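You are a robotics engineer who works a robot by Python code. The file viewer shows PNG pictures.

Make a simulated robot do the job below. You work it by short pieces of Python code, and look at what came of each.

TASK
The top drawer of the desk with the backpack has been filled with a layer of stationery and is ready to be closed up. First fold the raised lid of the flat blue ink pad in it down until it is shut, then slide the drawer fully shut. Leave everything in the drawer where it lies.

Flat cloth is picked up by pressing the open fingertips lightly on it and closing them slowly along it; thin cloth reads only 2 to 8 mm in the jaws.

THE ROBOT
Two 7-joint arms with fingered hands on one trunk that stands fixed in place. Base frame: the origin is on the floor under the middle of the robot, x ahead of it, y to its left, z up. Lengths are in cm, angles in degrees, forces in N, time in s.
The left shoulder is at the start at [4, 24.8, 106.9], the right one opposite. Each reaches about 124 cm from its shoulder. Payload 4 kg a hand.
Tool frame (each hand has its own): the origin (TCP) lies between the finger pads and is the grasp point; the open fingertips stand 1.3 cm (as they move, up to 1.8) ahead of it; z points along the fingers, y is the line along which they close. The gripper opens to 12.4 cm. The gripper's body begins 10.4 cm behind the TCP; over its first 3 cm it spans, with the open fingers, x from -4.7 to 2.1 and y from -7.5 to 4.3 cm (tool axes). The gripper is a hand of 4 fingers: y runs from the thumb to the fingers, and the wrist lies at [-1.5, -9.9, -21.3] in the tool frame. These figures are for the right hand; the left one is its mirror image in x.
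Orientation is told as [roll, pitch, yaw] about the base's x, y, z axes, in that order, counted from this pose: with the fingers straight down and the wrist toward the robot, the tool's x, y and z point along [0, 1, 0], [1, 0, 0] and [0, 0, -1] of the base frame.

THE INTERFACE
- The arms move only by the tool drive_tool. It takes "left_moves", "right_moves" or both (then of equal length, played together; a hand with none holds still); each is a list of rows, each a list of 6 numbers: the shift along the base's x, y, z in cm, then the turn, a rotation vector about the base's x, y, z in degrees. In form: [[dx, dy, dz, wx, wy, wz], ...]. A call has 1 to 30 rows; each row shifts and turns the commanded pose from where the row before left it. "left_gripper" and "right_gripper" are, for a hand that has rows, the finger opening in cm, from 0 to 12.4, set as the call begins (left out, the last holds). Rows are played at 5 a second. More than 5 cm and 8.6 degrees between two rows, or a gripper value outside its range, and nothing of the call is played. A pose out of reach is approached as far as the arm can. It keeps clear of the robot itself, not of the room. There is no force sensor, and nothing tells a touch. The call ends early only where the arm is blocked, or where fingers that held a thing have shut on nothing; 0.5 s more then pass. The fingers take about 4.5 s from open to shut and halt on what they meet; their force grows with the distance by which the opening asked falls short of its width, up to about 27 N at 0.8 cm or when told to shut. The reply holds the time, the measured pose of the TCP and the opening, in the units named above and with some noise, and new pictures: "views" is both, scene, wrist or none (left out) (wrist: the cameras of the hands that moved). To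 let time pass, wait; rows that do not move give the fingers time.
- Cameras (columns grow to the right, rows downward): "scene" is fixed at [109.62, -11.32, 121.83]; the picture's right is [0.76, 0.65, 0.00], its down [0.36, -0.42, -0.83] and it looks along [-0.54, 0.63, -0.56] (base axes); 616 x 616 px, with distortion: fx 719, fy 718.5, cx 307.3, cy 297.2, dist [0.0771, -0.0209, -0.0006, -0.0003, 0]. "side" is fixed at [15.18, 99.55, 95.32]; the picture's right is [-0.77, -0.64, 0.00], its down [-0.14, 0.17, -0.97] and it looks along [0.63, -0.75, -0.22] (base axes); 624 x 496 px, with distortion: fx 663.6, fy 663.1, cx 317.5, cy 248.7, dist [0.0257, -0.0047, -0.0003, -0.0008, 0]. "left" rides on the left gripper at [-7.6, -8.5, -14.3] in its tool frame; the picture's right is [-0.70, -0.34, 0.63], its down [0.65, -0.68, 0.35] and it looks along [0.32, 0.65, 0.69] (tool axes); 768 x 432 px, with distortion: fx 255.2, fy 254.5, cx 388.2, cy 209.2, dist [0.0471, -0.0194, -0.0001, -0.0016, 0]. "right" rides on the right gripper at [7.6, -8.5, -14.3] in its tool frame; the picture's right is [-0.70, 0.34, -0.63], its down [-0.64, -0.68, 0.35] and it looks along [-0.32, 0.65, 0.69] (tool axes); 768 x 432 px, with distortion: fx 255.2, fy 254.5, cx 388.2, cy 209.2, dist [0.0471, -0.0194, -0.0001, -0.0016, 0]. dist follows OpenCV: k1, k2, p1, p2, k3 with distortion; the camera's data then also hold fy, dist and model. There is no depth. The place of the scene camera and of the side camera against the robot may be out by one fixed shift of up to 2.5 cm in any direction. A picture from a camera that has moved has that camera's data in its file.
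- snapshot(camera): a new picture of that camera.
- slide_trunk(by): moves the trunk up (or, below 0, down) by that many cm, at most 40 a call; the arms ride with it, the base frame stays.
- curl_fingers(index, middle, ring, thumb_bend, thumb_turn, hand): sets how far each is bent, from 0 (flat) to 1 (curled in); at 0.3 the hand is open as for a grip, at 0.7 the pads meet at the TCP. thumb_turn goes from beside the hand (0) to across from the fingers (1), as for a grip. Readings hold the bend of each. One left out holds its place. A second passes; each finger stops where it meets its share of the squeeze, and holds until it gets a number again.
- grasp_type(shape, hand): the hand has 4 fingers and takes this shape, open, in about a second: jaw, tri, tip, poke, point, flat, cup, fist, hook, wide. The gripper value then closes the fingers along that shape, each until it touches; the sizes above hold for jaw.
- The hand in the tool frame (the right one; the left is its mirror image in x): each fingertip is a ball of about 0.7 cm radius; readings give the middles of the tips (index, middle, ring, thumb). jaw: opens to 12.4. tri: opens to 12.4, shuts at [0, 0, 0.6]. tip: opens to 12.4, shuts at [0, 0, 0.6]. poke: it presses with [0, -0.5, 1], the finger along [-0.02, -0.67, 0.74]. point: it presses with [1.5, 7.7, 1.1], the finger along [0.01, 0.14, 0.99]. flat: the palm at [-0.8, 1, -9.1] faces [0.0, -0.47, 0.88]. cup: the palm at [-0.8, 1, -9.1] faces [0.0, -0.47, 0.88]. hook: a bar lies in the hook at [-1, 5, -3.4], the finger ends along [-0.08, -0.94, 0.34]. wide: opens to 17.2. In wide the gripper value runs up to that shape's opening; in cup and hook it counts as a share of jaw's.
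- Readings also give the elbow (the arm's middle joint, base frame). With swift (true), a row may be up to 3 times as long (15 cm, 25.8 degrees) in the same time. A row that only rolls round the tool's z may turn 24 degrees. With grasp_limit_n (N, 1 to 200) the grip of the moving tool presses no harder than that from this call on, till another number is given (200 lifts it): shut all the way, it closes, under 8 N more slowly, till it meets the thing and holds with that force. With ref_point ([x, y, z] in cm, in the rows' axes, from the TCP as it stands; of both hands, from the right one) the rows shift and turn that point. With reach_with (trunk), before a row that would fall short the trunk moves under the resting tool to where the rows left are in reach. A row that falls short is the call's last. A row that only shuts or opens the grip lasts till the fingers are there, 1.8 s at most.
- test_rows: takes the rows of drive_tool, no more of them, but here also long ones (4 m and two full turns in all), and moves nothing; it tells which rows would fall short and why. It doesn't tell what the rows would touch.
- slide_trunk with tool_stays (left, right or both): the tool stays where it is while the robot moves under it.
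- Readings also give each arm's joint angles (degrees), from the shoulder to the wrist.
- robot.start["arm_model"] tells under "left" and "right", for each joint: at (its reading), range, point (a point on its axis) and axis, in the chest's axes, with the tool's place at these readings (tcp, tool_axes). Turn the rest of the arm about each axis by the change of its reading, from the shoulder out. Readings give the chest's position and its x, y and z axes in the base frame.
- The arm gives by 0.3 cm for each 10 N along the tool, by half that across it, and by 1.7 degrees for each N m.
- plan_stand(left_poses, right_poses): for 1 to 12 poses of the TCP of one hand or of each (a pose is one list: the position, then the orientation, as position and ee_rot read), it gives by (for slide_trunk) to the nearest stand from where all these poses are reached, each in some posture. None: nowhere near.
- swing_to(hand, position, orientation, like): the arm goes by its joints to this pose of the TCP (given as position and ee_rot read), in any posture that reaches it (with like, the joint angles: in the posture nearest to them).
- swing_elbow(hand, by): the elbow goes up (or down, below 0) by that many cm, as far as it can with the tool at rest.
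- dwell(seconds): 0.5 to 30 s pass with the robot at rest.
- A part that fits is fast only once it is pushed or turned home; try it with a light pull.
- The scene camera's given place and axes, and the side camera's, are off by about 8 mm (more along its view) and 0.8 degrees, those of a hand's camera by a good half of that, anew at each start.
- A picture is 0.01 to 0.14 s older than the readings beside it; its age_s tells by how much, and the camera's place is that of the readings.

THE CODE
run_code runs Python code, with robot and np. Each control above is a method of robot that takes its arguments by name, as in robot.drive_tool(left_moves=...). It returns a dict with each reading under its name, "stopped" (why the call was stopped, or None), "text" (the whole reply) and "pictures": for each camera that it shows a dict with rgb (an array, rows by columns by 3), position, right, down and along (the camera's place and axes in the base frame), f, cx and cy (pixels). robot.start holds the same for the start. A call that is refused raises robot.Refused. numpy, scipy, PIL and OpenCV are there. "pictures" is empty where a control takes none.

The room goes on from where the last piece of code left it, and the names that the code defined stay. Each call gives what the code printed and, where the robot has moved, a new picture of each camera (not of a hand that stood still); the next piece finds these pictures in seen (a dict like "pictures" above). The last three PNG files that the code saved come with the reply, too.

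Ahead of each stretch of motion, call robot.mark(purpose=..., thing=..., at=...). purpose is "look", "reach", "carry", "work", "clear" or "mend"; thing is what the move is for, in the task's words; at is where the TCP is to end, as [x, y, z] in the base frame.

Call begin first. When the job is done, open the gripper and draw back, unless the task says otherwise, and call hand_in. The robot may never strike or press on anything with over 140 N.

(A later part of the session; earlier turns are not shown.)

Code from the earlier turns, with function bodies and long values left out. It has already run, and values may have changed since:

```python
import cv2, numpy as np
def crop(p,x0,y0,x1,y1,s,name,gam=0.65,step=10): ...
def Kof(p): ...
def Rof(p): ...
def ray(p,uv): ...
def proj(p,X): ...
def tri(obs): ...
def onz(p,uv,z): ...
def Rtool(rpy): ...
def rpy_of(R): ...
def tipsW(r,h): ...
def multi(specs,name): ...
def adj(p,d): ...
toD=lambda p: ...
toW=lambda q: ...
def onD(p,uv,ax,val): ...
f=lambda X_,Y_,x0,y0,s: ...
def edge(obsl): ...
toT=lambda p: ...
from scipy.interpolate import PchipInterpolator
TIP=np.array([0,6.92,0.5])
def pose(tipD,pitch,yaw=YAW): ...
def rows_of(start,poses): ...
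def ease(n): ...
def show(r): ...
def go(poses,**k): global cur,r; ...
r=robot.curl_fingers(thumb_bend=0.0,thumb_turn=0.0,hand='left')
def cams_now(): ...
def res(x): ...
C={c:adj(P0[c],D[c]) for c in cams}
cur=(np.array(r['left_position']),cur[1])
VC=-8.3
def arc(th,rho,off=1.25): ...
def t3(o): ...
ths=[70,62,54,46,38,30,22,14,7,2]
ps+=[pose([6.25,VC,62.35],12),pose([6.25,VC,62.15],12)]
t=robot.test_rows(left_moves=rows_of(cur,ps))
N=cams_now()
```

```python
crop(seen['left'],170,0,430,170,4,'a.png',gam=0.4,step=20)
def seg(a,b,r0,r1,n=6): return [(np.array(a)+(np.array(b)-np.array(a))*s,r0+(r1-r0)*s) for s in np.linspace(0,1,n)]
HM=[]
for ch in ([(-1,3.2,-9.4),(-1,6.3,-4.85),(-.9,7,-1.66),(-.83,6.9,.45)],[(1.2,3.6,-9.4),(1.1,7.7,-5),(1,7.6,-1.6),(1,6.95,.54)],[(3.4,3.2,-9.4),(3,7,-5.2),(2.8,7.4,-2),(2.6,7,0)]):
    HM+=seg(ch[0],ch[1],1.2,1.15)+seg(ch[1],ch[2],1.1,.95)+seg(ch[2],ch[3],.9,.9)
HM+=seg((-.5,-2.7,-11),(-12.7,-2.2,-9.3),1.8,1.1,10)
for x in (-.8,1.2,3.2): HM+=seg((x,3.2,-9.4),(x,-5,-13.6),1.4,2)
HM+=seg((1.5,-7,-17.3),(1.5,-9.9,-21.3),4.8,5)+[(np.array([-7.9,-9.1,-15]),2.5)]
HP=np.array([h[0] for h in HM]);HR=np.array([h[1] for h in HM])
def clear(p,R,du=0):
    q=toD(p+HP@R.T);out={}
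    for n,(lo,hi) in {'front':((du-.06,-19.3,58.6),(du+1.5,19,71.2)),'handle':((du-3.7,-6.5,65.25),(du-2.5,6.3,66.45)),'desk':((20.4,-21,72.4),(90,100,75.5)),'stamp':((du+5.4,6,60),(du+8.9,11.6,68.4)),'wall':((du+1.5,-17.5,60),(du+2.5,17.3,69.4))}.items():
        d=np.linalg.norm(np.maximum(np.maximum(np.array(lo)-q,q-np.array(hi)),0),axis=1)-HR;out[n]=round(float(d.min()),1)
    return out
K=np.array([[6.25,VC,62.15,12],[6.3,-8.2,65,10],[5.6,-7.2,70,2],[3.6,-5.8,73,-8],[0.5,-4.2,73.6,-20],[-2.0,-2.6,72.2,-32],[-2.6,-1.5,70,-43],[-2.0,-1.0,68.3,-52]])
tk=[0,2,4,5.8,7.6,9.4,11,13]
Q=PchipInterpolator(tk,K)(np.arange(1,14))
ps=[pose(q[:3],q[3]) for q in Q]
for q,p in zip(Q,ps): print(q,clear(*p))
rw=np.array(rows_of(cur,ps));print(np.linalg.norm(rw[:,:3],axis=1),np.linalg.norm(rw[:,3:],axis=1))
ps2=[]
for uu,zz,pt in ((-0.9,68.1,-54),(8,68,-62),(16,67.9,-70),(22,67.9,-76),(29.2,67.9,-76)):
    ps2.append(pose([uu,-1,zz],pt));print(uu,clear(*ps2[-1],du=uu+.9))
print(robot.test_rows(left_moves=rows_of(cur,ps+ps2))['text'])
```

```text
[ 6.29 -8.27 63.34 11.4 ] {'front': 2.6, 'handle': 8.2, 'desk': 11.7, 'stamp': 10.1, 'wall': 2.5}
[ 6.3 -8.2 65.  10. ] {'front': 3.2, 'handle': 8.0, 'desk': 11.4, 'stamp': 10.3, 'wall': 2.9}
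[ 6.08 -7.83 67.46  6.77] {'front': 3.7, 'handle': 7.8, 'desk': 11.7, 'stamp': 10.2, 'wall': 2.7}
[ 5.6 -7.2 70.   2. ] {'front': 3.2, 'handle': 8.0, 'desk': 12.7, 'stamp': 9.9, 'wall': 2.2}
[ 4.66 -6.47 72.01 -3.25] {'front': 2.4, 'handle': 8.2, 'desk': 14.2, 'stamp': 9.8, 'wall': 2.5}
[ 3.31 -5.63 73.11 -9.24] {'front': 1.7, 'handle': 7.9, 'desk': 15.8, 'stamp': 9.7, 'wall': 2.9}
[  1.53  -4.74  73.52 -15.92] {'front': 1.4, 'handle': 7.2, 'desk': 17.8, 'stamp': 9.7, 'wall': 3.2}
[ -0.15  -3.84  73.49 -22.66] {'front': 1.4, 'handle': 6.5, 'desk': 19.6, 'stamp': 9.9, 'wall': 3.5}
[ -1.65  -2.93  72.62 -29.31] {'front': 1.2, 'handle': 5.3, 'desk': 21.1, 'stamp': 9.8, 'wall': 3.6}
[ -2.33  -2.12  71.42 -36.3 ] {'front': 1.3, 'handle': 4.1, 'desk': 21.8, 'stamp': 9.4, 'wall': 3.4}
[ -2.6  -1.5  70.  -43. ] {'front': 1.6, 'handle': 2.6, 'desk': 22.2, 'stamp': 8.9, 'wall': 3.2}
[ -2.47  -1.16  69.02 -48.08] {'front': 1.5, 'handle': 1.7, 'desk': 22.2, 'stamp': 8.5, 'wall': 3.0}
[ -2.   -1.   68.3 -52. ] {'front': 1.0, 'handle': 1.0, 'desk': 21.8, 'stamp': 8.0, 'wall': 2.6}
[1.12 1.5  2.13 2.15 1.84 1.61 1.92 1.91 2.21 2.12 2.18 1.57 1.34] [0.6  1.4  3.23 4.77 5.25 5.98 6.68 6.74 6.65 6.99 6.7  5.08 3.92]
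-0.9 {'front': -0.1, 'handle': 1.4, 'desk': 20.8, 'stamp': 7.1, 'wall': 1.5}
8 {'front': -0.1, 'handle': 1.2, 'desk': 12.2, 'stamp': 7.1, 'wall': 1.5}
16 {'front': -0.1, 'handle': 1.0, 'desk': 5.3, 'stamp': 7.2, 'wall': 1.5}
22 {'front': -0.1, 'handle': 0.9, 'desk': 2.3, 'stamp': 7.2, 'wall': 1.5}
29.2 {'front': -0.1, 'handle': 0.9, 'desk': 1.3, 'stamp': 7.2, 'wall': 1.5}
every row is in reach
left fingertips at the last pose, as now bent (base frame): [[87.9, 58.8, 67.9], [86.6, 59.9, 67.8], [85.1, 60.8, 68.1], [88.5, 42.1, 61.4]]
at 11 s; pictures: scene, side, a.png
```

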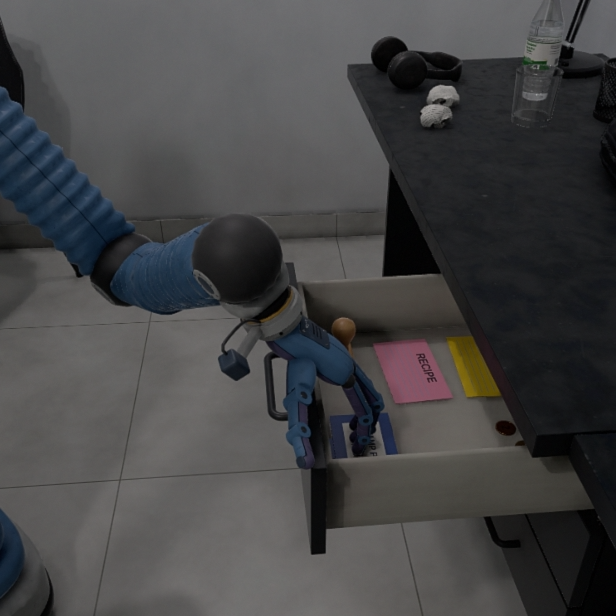

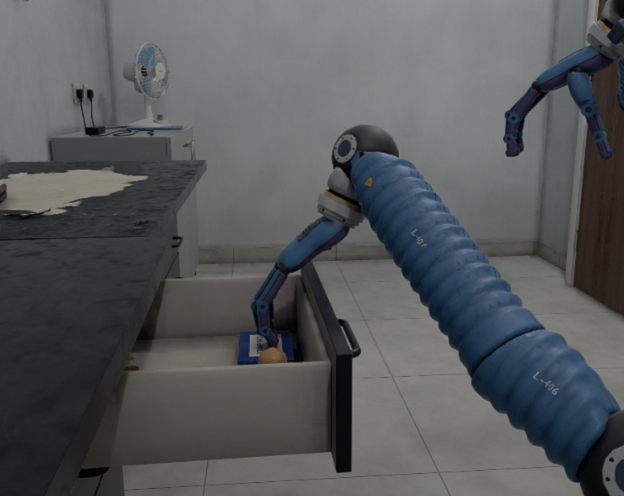

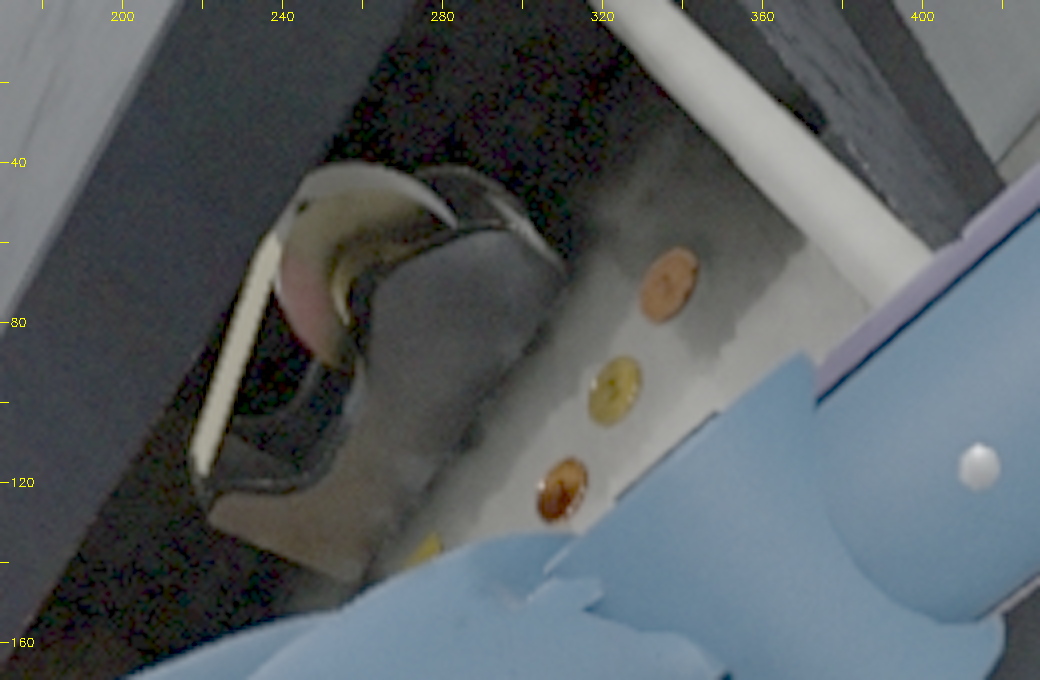

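```python
K=np.array([[6.25,VC,62.15,12],[6.3,-8.2,65,10],[5.7,-7.2,70.2,2],[3.7,-5.8,73.4,-8],[0.4,-4.2,74.1,-21],[-2.2,-2.6,72.6,-34],[-2.7,-1.5,70.2,-46],[-2.0,-1.0,68.3,-57]])
Q=PchipInterpolator(tk,K)(np.arange(1,14))
ps=[pose(q[:3],q[3]) for q in Q]
rw=np.array(rows_of(cur,ps));assert np.linalg.norm(rw[:,3:],axis=1).max()<8.6
robot.mark(purpose='reach',thing='front of the top drawer',at=[float(x) for x in ps[-1][0]])
go(ps)
```

```text
None 14.0 [62.91, 33.55, 62.95] [0.2, -56.9, 46.5] [0.3, 0.3, 0.3, 0.38, 0.0] [14.5, 33.4, -39.6, 117.2, -65.0, -93.0, 81.5] [11.56, 51.5, 62.77]
tips tool [[-0.83, 6.89, 0.45], [0.95, 6.95, 0.46], [2.61, 6.98, 0.02], [-12.71, -2.18, -9.34]]
tips D [[ -2.2   -1.84  68.47]
 [ -2.17  -0.06  68.52]
 [ -2.53   1.6   68.79]
 [-15.31 -13.77  66.2 ]]
at 14 s; pictures: scene, left, side
```

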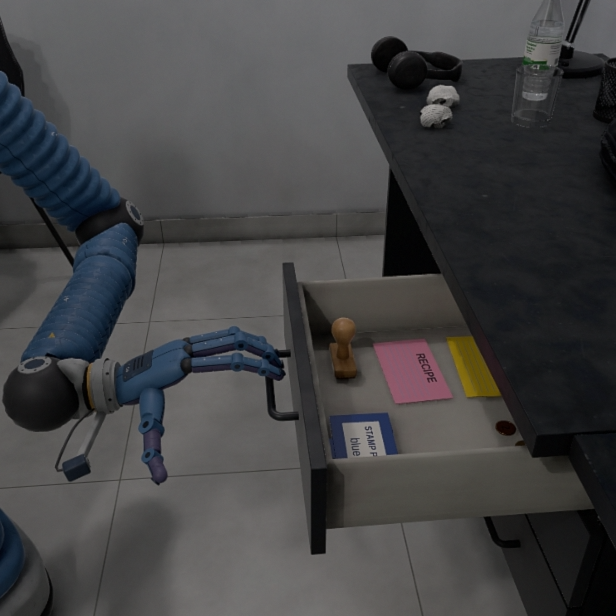

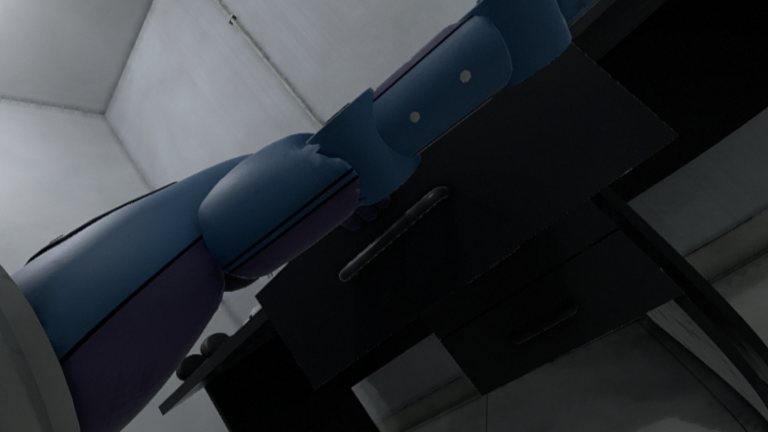

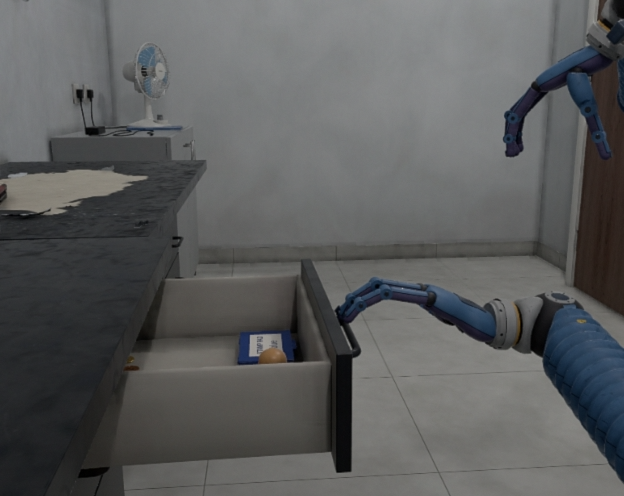

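```python
N=cams_now();P3=dict(seen)
multi([(seen['scene'],315,395,415,470,6),(seen['side'],225,310,315,385,6)],'a.png')
crop(seen['left'],400,170,720,410,4,'b.png',gam=0.4,step=20)
print('lower front',onD(C['scene'],f(753,678,440,400,5),1,-19.3),onD(C['scene'],f(638,1040,440,400,5),1,-19.3))
for q in ([29.7,-19.3,45.7],[29.7,19,45.7],[29.7,19,58.3],[29.7,-19.3,58.3],[-.06,-19.3,58.63],[-.02,19,58.63]): print(q,proj(N['left'],toW(q)),proj(N['side'],toW(q)))
crop(seen['side'],0,380,160,496,6,'c.png',gam=0.45)
```

```text
lower front [ 29.97 -19.3   57.94] [ 29.89 -19.3   45.2 ]
[29.7, -19.3, 45.7] [[614.43 225.98]] [[120.13 423.08]]
[29.7, 19, 45.7] [[436.98 339.  ]] [[ 53.28 610.31]]
[29.7, 19, 58.3] [[399.1  290.09]] [[ 41.6  496.77]]
[29.7, -19.3, 58.3] [[556.37 169.84]] [[114.33 346.83]]
[-0.06, -19.3, 58.63] [[672.51 135.79]] [[310.36 335.62]]
[-0.02, 19, 58.63] [[314.87 388.15]] [[350.58 471.16]]
at 14 s; pictures: a.png, b.png, c.png
```

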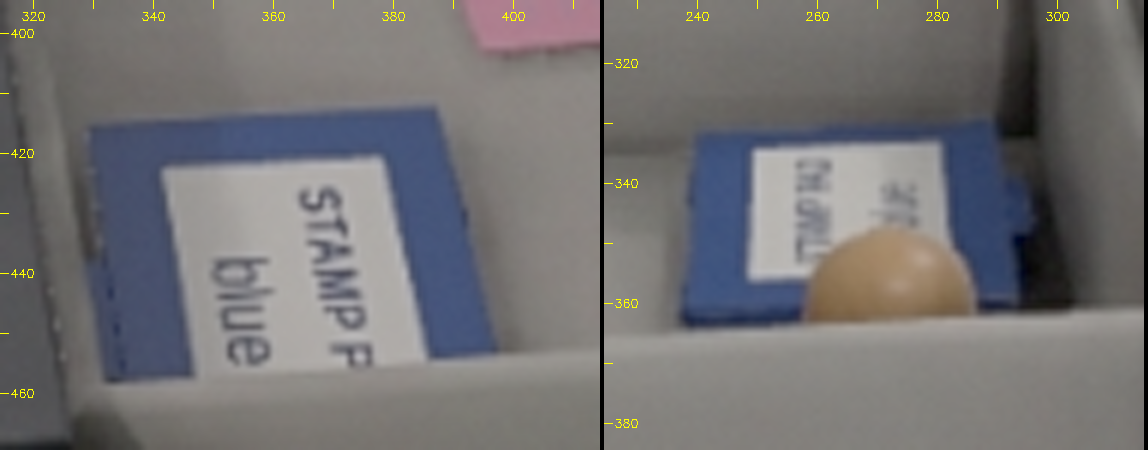

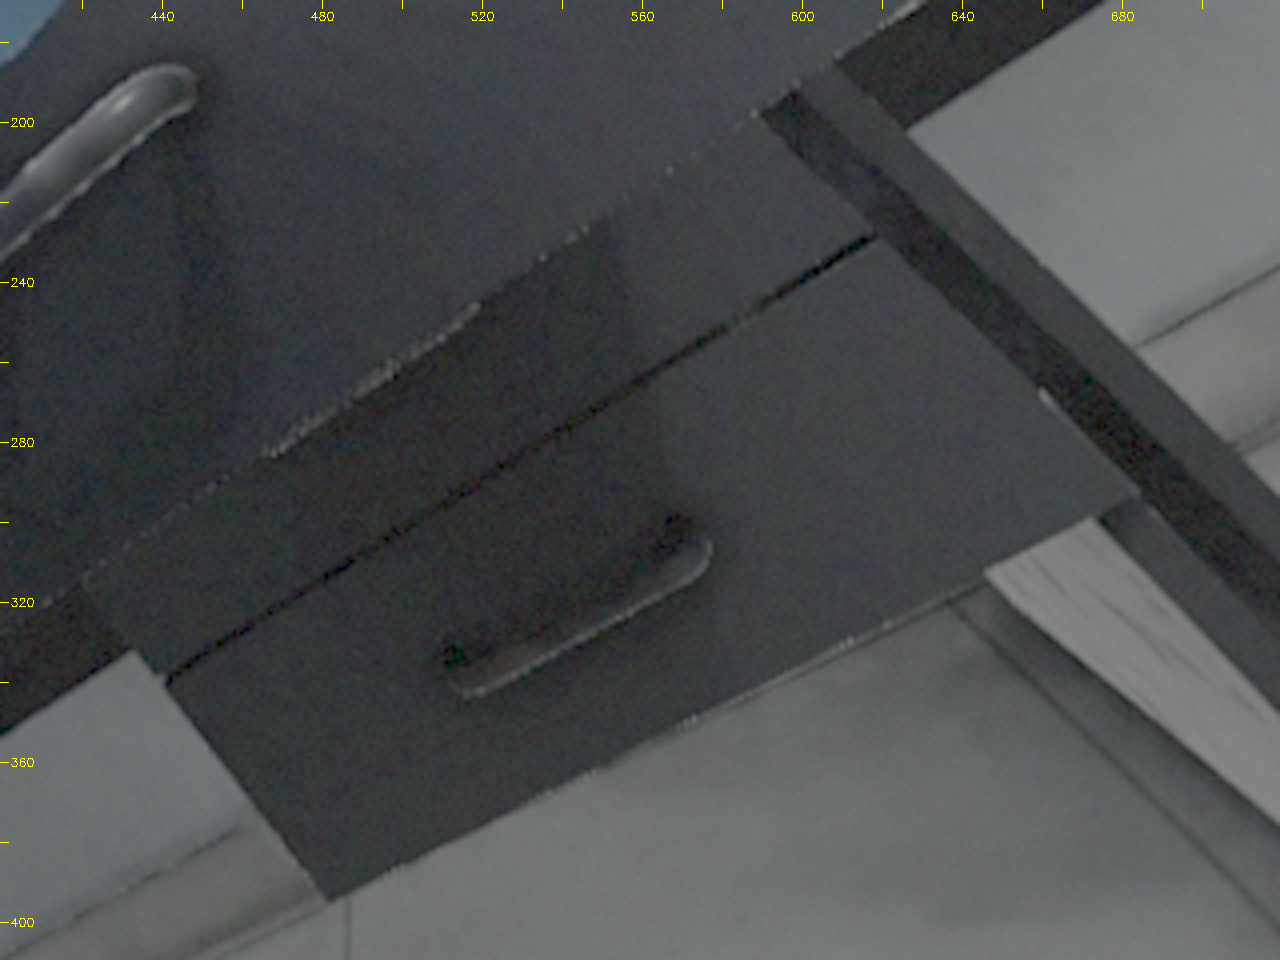

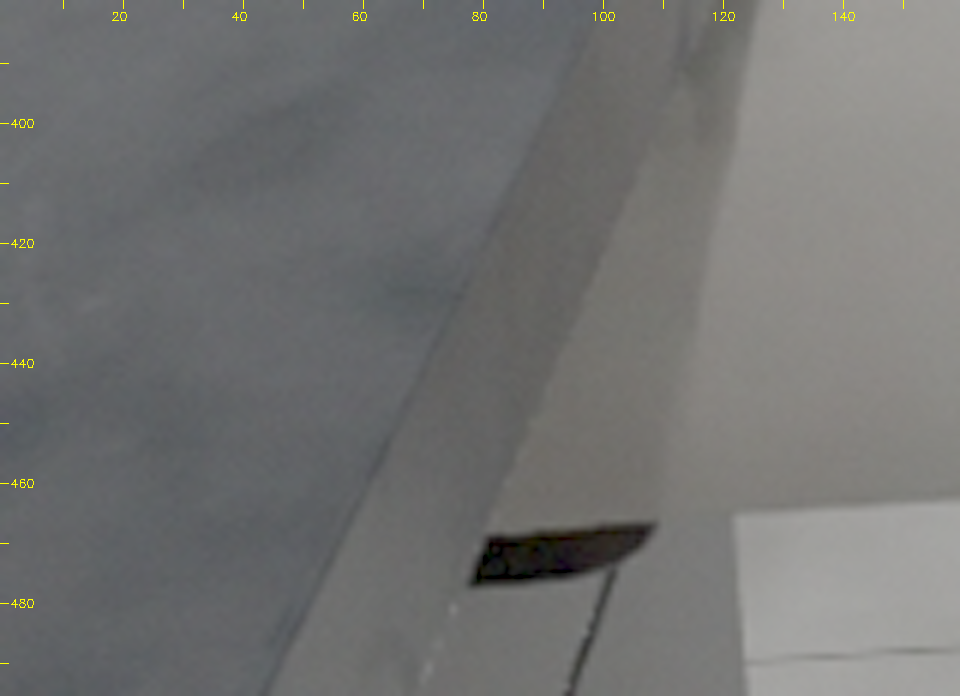

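```python
us=np.cumsum([0.6,0.6,0.8,1.1,1.4,1.6,1.7,1.7,1.7,1.7,1.7,1.7,1.7,1.6,1.3,0.9,0.5])-2.0
ps=[pose([x,-1,np.interp(x,[-2,0,20],[68.3,67.9,67.8])],np.interp(x,[-2,20],[-57,-79])) for x in us]
print(us[-1],clear(*ps[-1],du=us[-1]+.9))
robot.mark(purpose='work',thing='top drawer',at=[float(x) for x in ps[-1][0]])
go(ps)
```

```text
20.299999999999997 {'front': -0.1, 'handle': 0.8, 'desk': 3.1, 'stamp': 7.2, 'wall': 1.5}
None 17.7 [79.89, 51.43, 61.12] [-0.2, -79.2, 46.9] [0.3, 0.3, 0.3, 0.38, 0.0] [26.9, 38.0, -39.6, 85.2, -77.7, -80.8, 107.3] [20.32, 54.91, 67.63]
tips tool [[-0.83, 6.89, 0.45], [0.85, 6.93, 0.38], [2.61, 6.98, 0.02], [-12.71, -2.18, -9.34]]
tips D [[ 20.05  -1.81  67.8 ]
 [ 19.98  -0.13  67.86]
 [ 19.63   1.63  67.97]
 [  8.79 -13.75  60.74]]
at 18 s; pictures: scene, left, side
```

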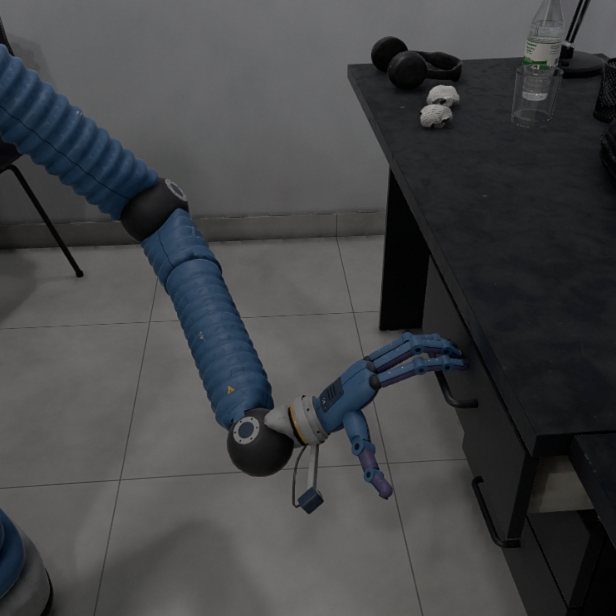

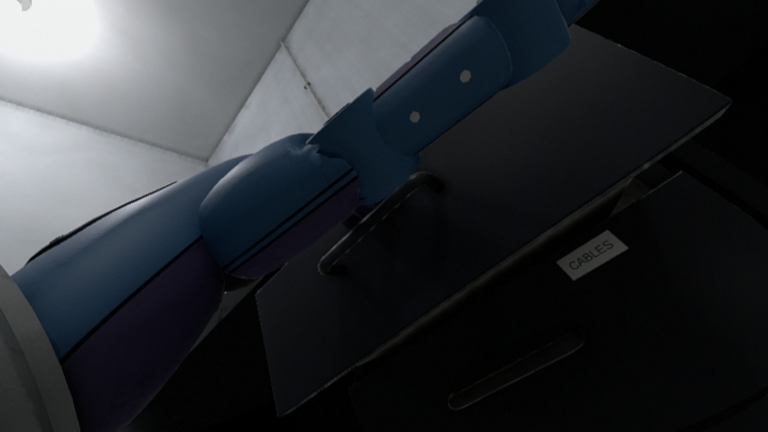

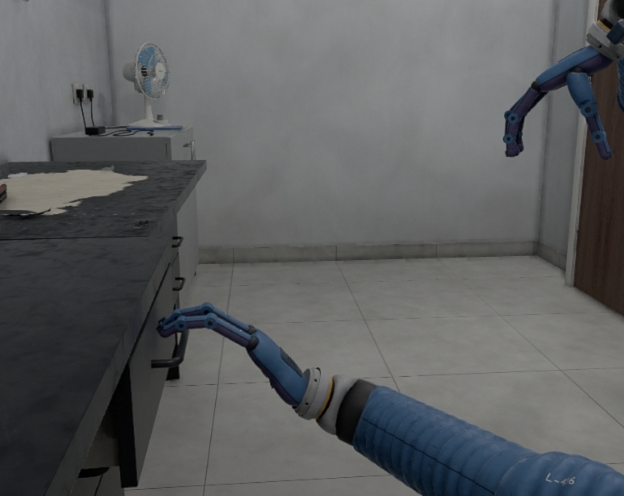

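```python
N=cams_now()
crop(seen['scene'],470,440,616,616,6,'a.png',gam=0.45)
crop(seen['side'],70,290,230,496,5,'b.png',gam=0.5)
print(onD(N['side'],(208,303),1,0))
for uu in (20.5,21,21.5): print(uu,proj(N['scene'],toW([uu,-19.32,58.63])),proj(N['side'],toW([uu,19,58.63])))
print(tri([(N['scene'],f(753,678,440,400,5)),(N['left'],(680,172))])[1],toD(tri([(N['scene'],f(753,678,440,400,5)),(N['left'],(680,172))])[0]))
```

```text
[14.45  0.   70.81]
20.5 [[504.2  537.54]] [[141.03 486.19]]
21 [[508.83 537.18]] [[135.71 486.58]]
21.5 [[513.46 536.83]] [[130.38 486.98]]
[array([0. , 0.7]), array([-1.4,  0.2])] [ 29.98 -19.32  57.84]
at 18 s; pictures: a.png, b.png
```

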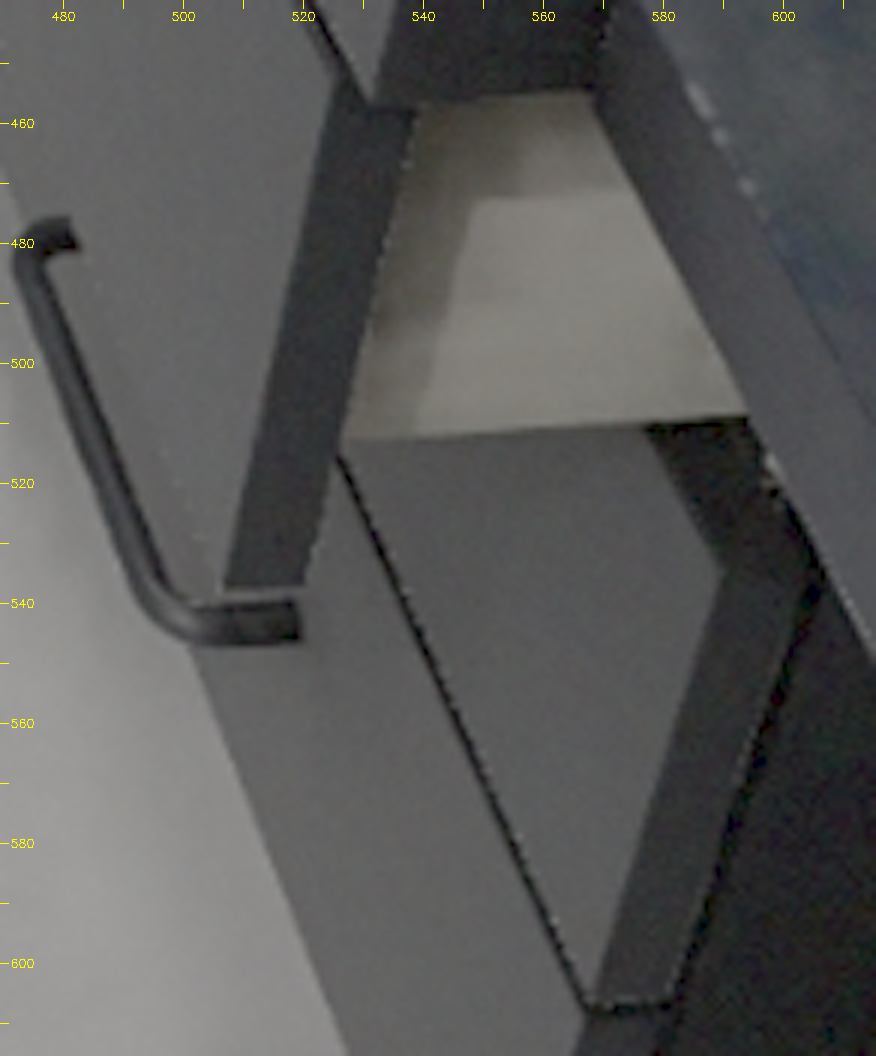

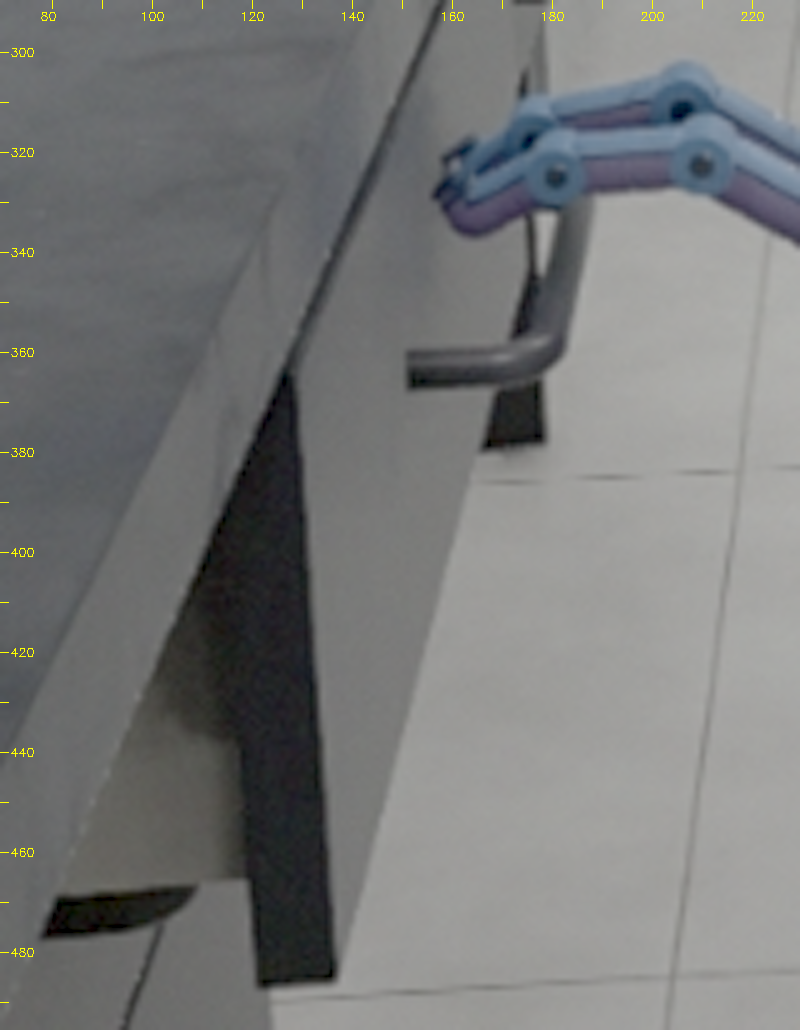

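```python
us=20.3+np.cumsum([0.6,1.1,1.4,1.4,1.4,1.1,0.8,0.6,0.45,0.4,0.3])
ps=[pose([x,-1,67.75],-79.5) for x in us];print(us[-1])
robot.mark(purpose='work',thing='top drawer',at=[float(x) for x in ps[-1][0]])
go(ps,views='both')
crop(r['pictures']['scene'],470,440,616,616,6,'a.png',gam=0.45)
crop(r['pictures']['left'],200,0,768,432,2,'b.png',gam=0.4,step=20)
```

```text
29.85
None 20.2 [86.2, 58.23, 60.97] [-0.9, -80.6, 47.4] [0.3, 0.3, 0.3, 0.38, 0.0] [33.3, 36.9, -39.1, 72.1, -79.2, -75.0, 115.2] [24.65, 54.04, 68.99]
tips tool [[-0.83, 6.89, 0.45], [0.85, 6.93, 0.38], [2.61, 6.98, 0.02], [-12.71, -2.18, -9.34]]
tips D [[ 29.16  -1.69  67.7 ]
 [ 29.09  -0.01  67.74]
 [ 28.74   1.75  67.85]
 [ 18.04 -13.6   60.38]]
at 20 s; pictures: scene, left, side, a.png, b.png
```

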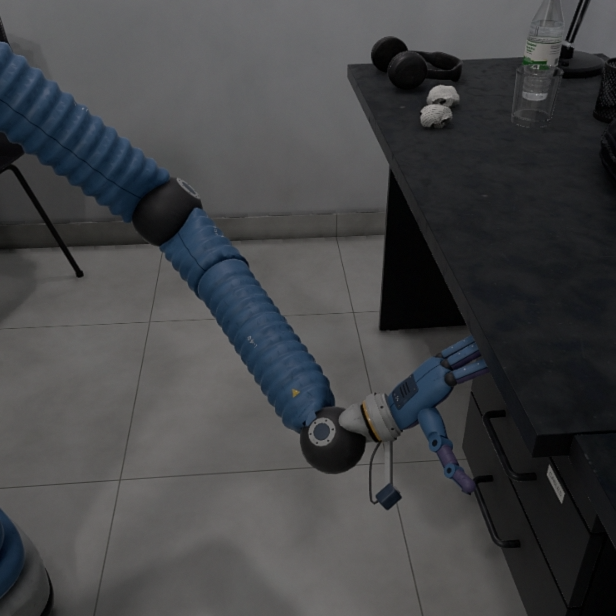

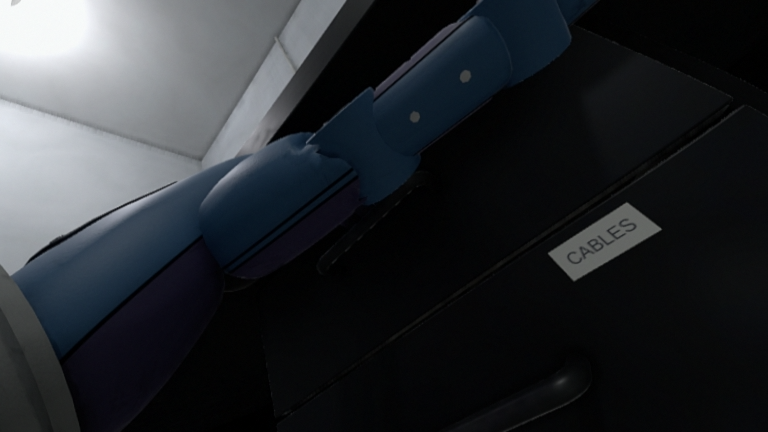

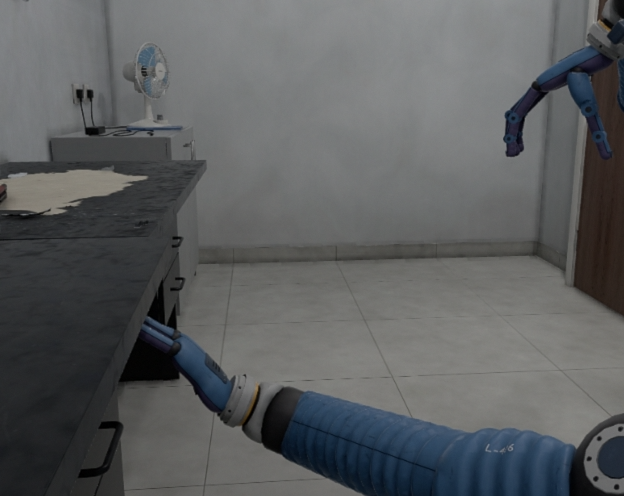

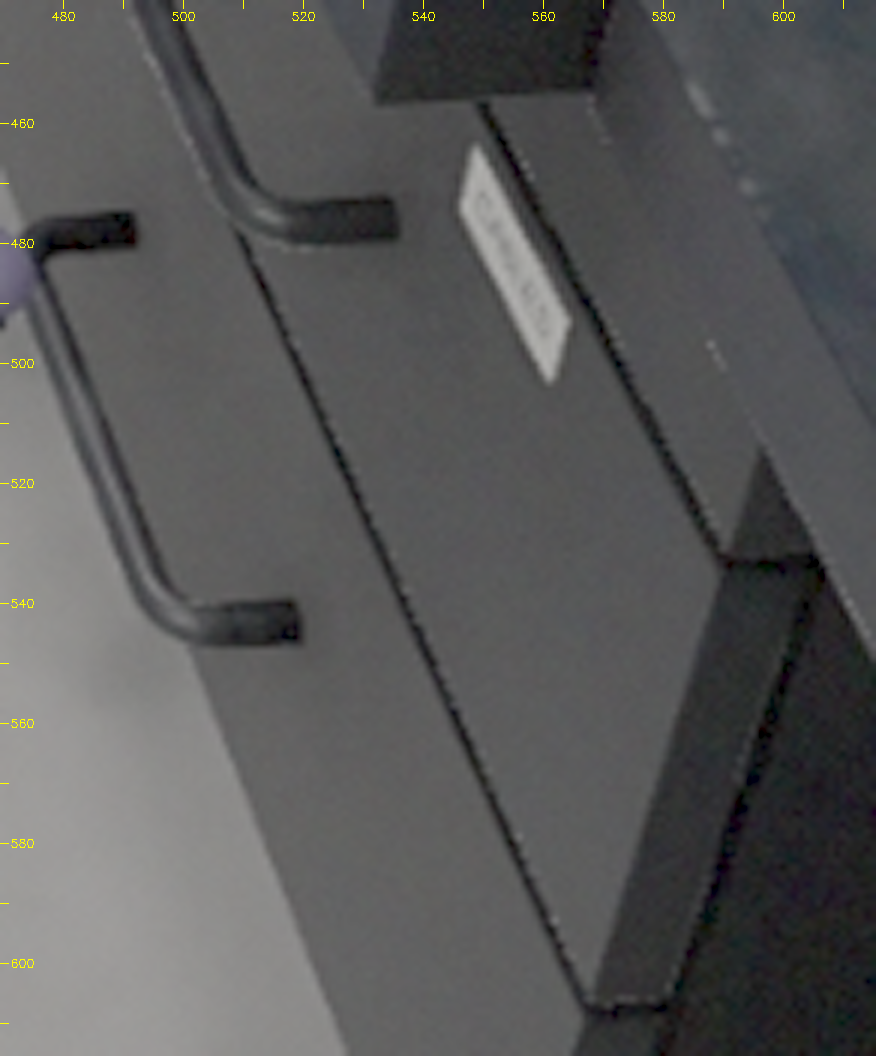

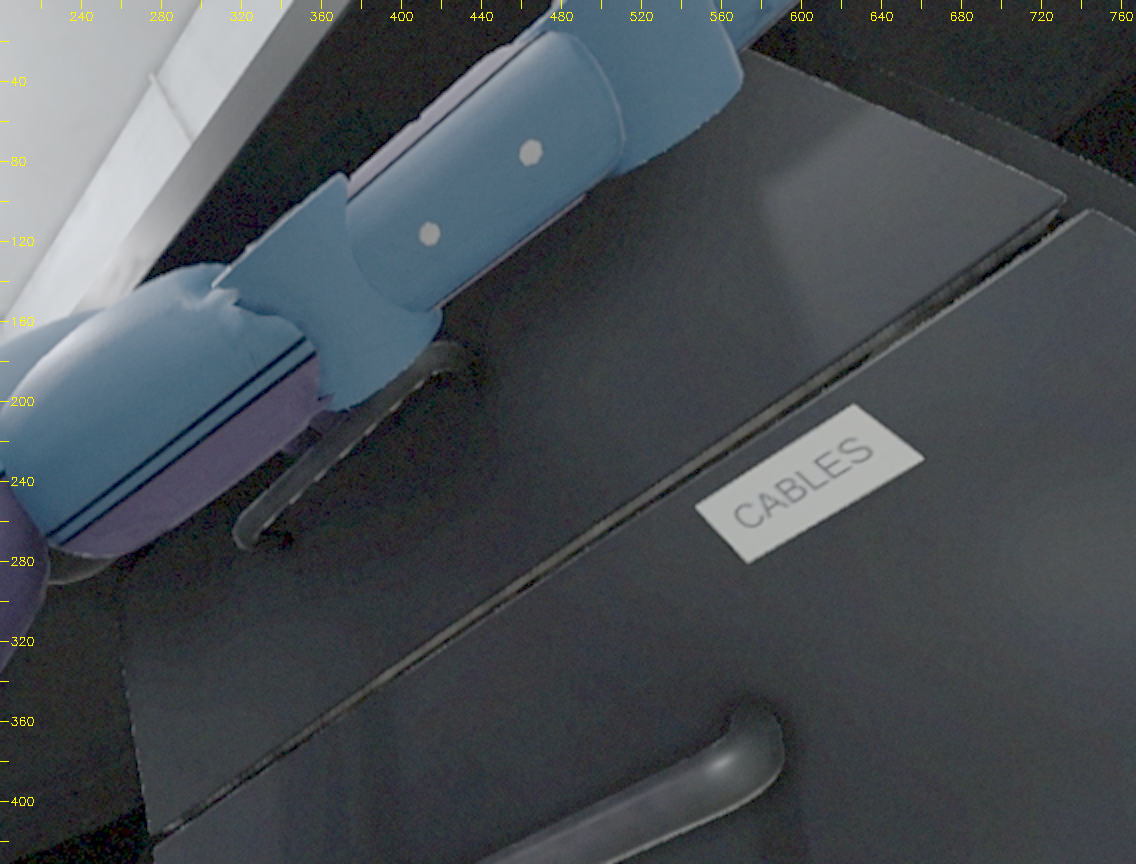

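```python
us=29.85-np.cumsum([1.2,2.6,3.6,3.8,3.4,2.2,1.0])
ps=[pose([x,-1,67.85],-79.5) for x in us]
robot.mark(purpose='clear',thing='top drawer',at=[float(x) for x in ps[-1][0]])
go(ps,views='scene')
crop(r['pictures']['scene'],470,440,616,616,6,'a.png',gam=0.45)
```

```text
None 22.1 [74.31, 45.66, 61.12] [-0.6, -79.4, 47.3] [0.3, 0.3, 0.3, 0.38, 0.0] [22.5, 37.3, -40.9, 93.2, -80.1, -85.9, 102.5] [17.18, 54.24, 66.37]
tips tool [[-0.83, 6.89, 0.45], [0.89, 6.86, 0.45], [2.61, 6.98, 0.02], [-12.71, -2.18, -9.34]]
tips D [[ 12.    -1.73  67.81]
 [ 11.99  -0.01  67.78]
 [ 11.58   1.7   67.97]
 [  0.77 -13.68  60.72]]
at 22 s; pictures: scene, left, side, a.png
```

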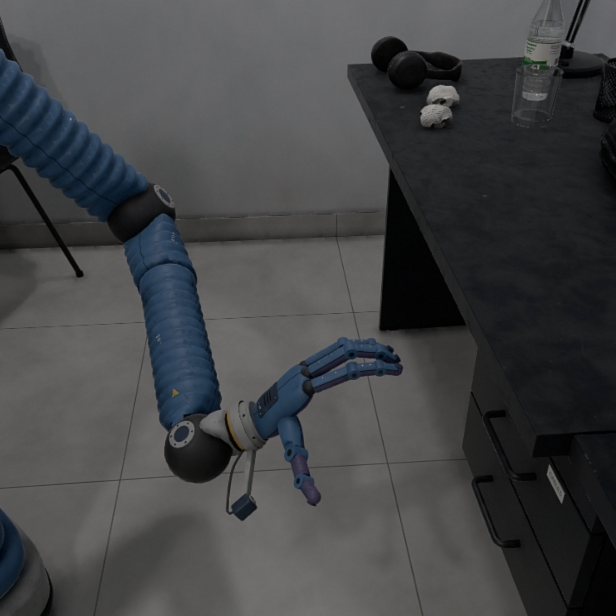

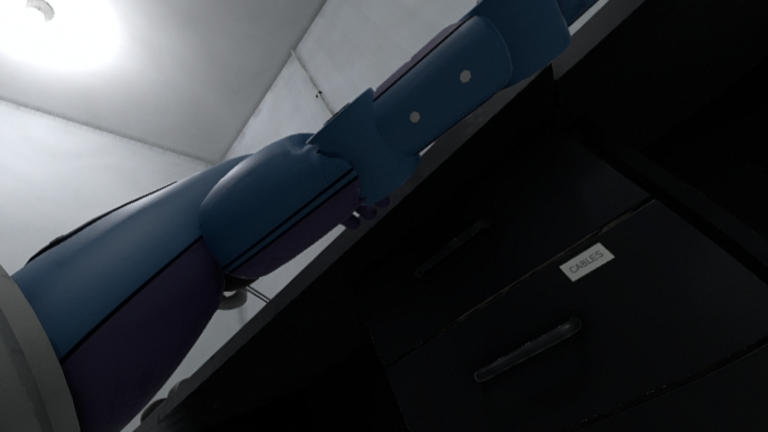

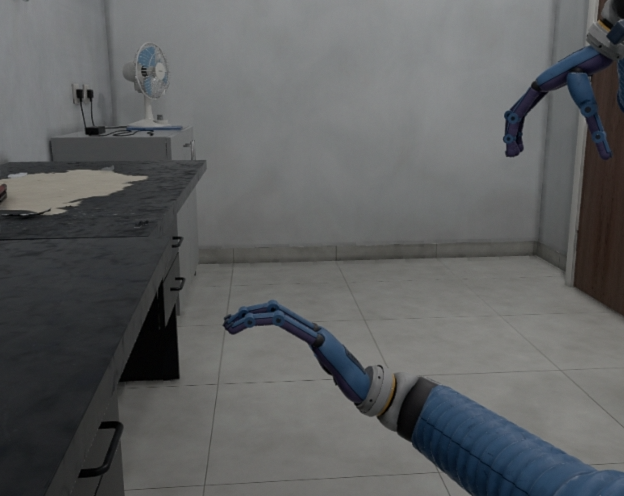

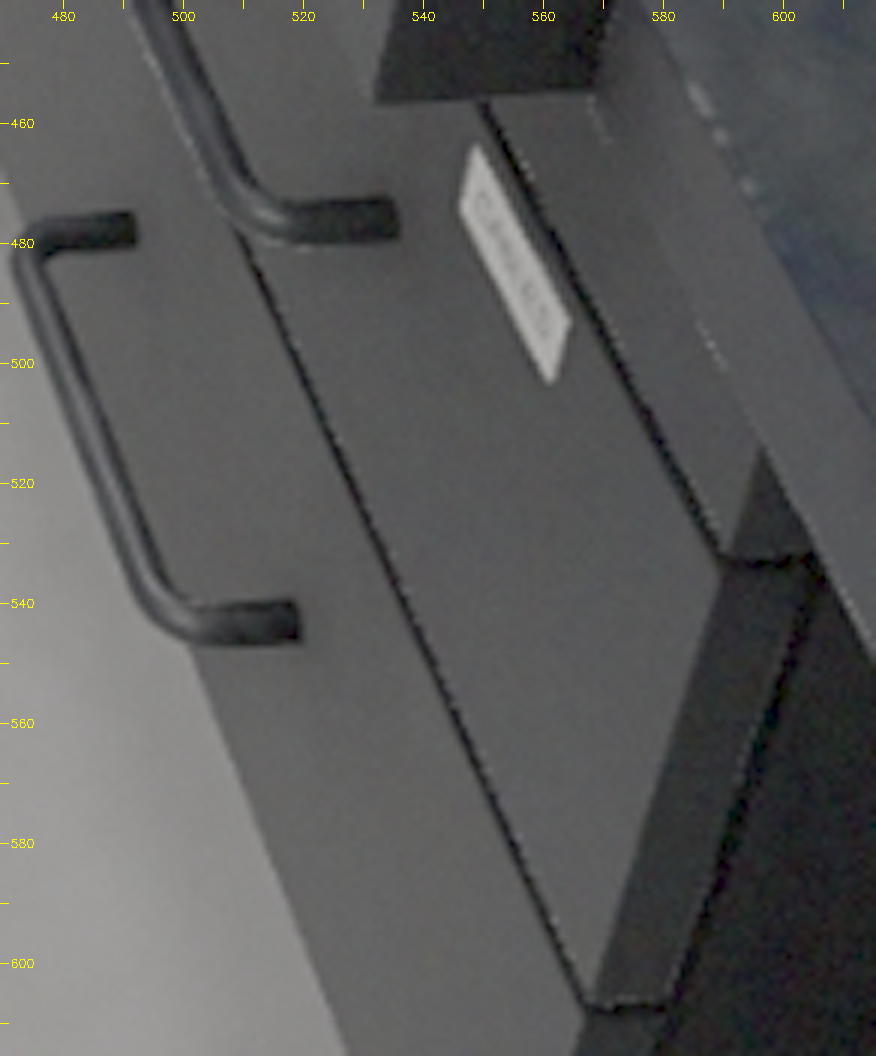

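Request:
hand_in()

```text
Handed in.
```

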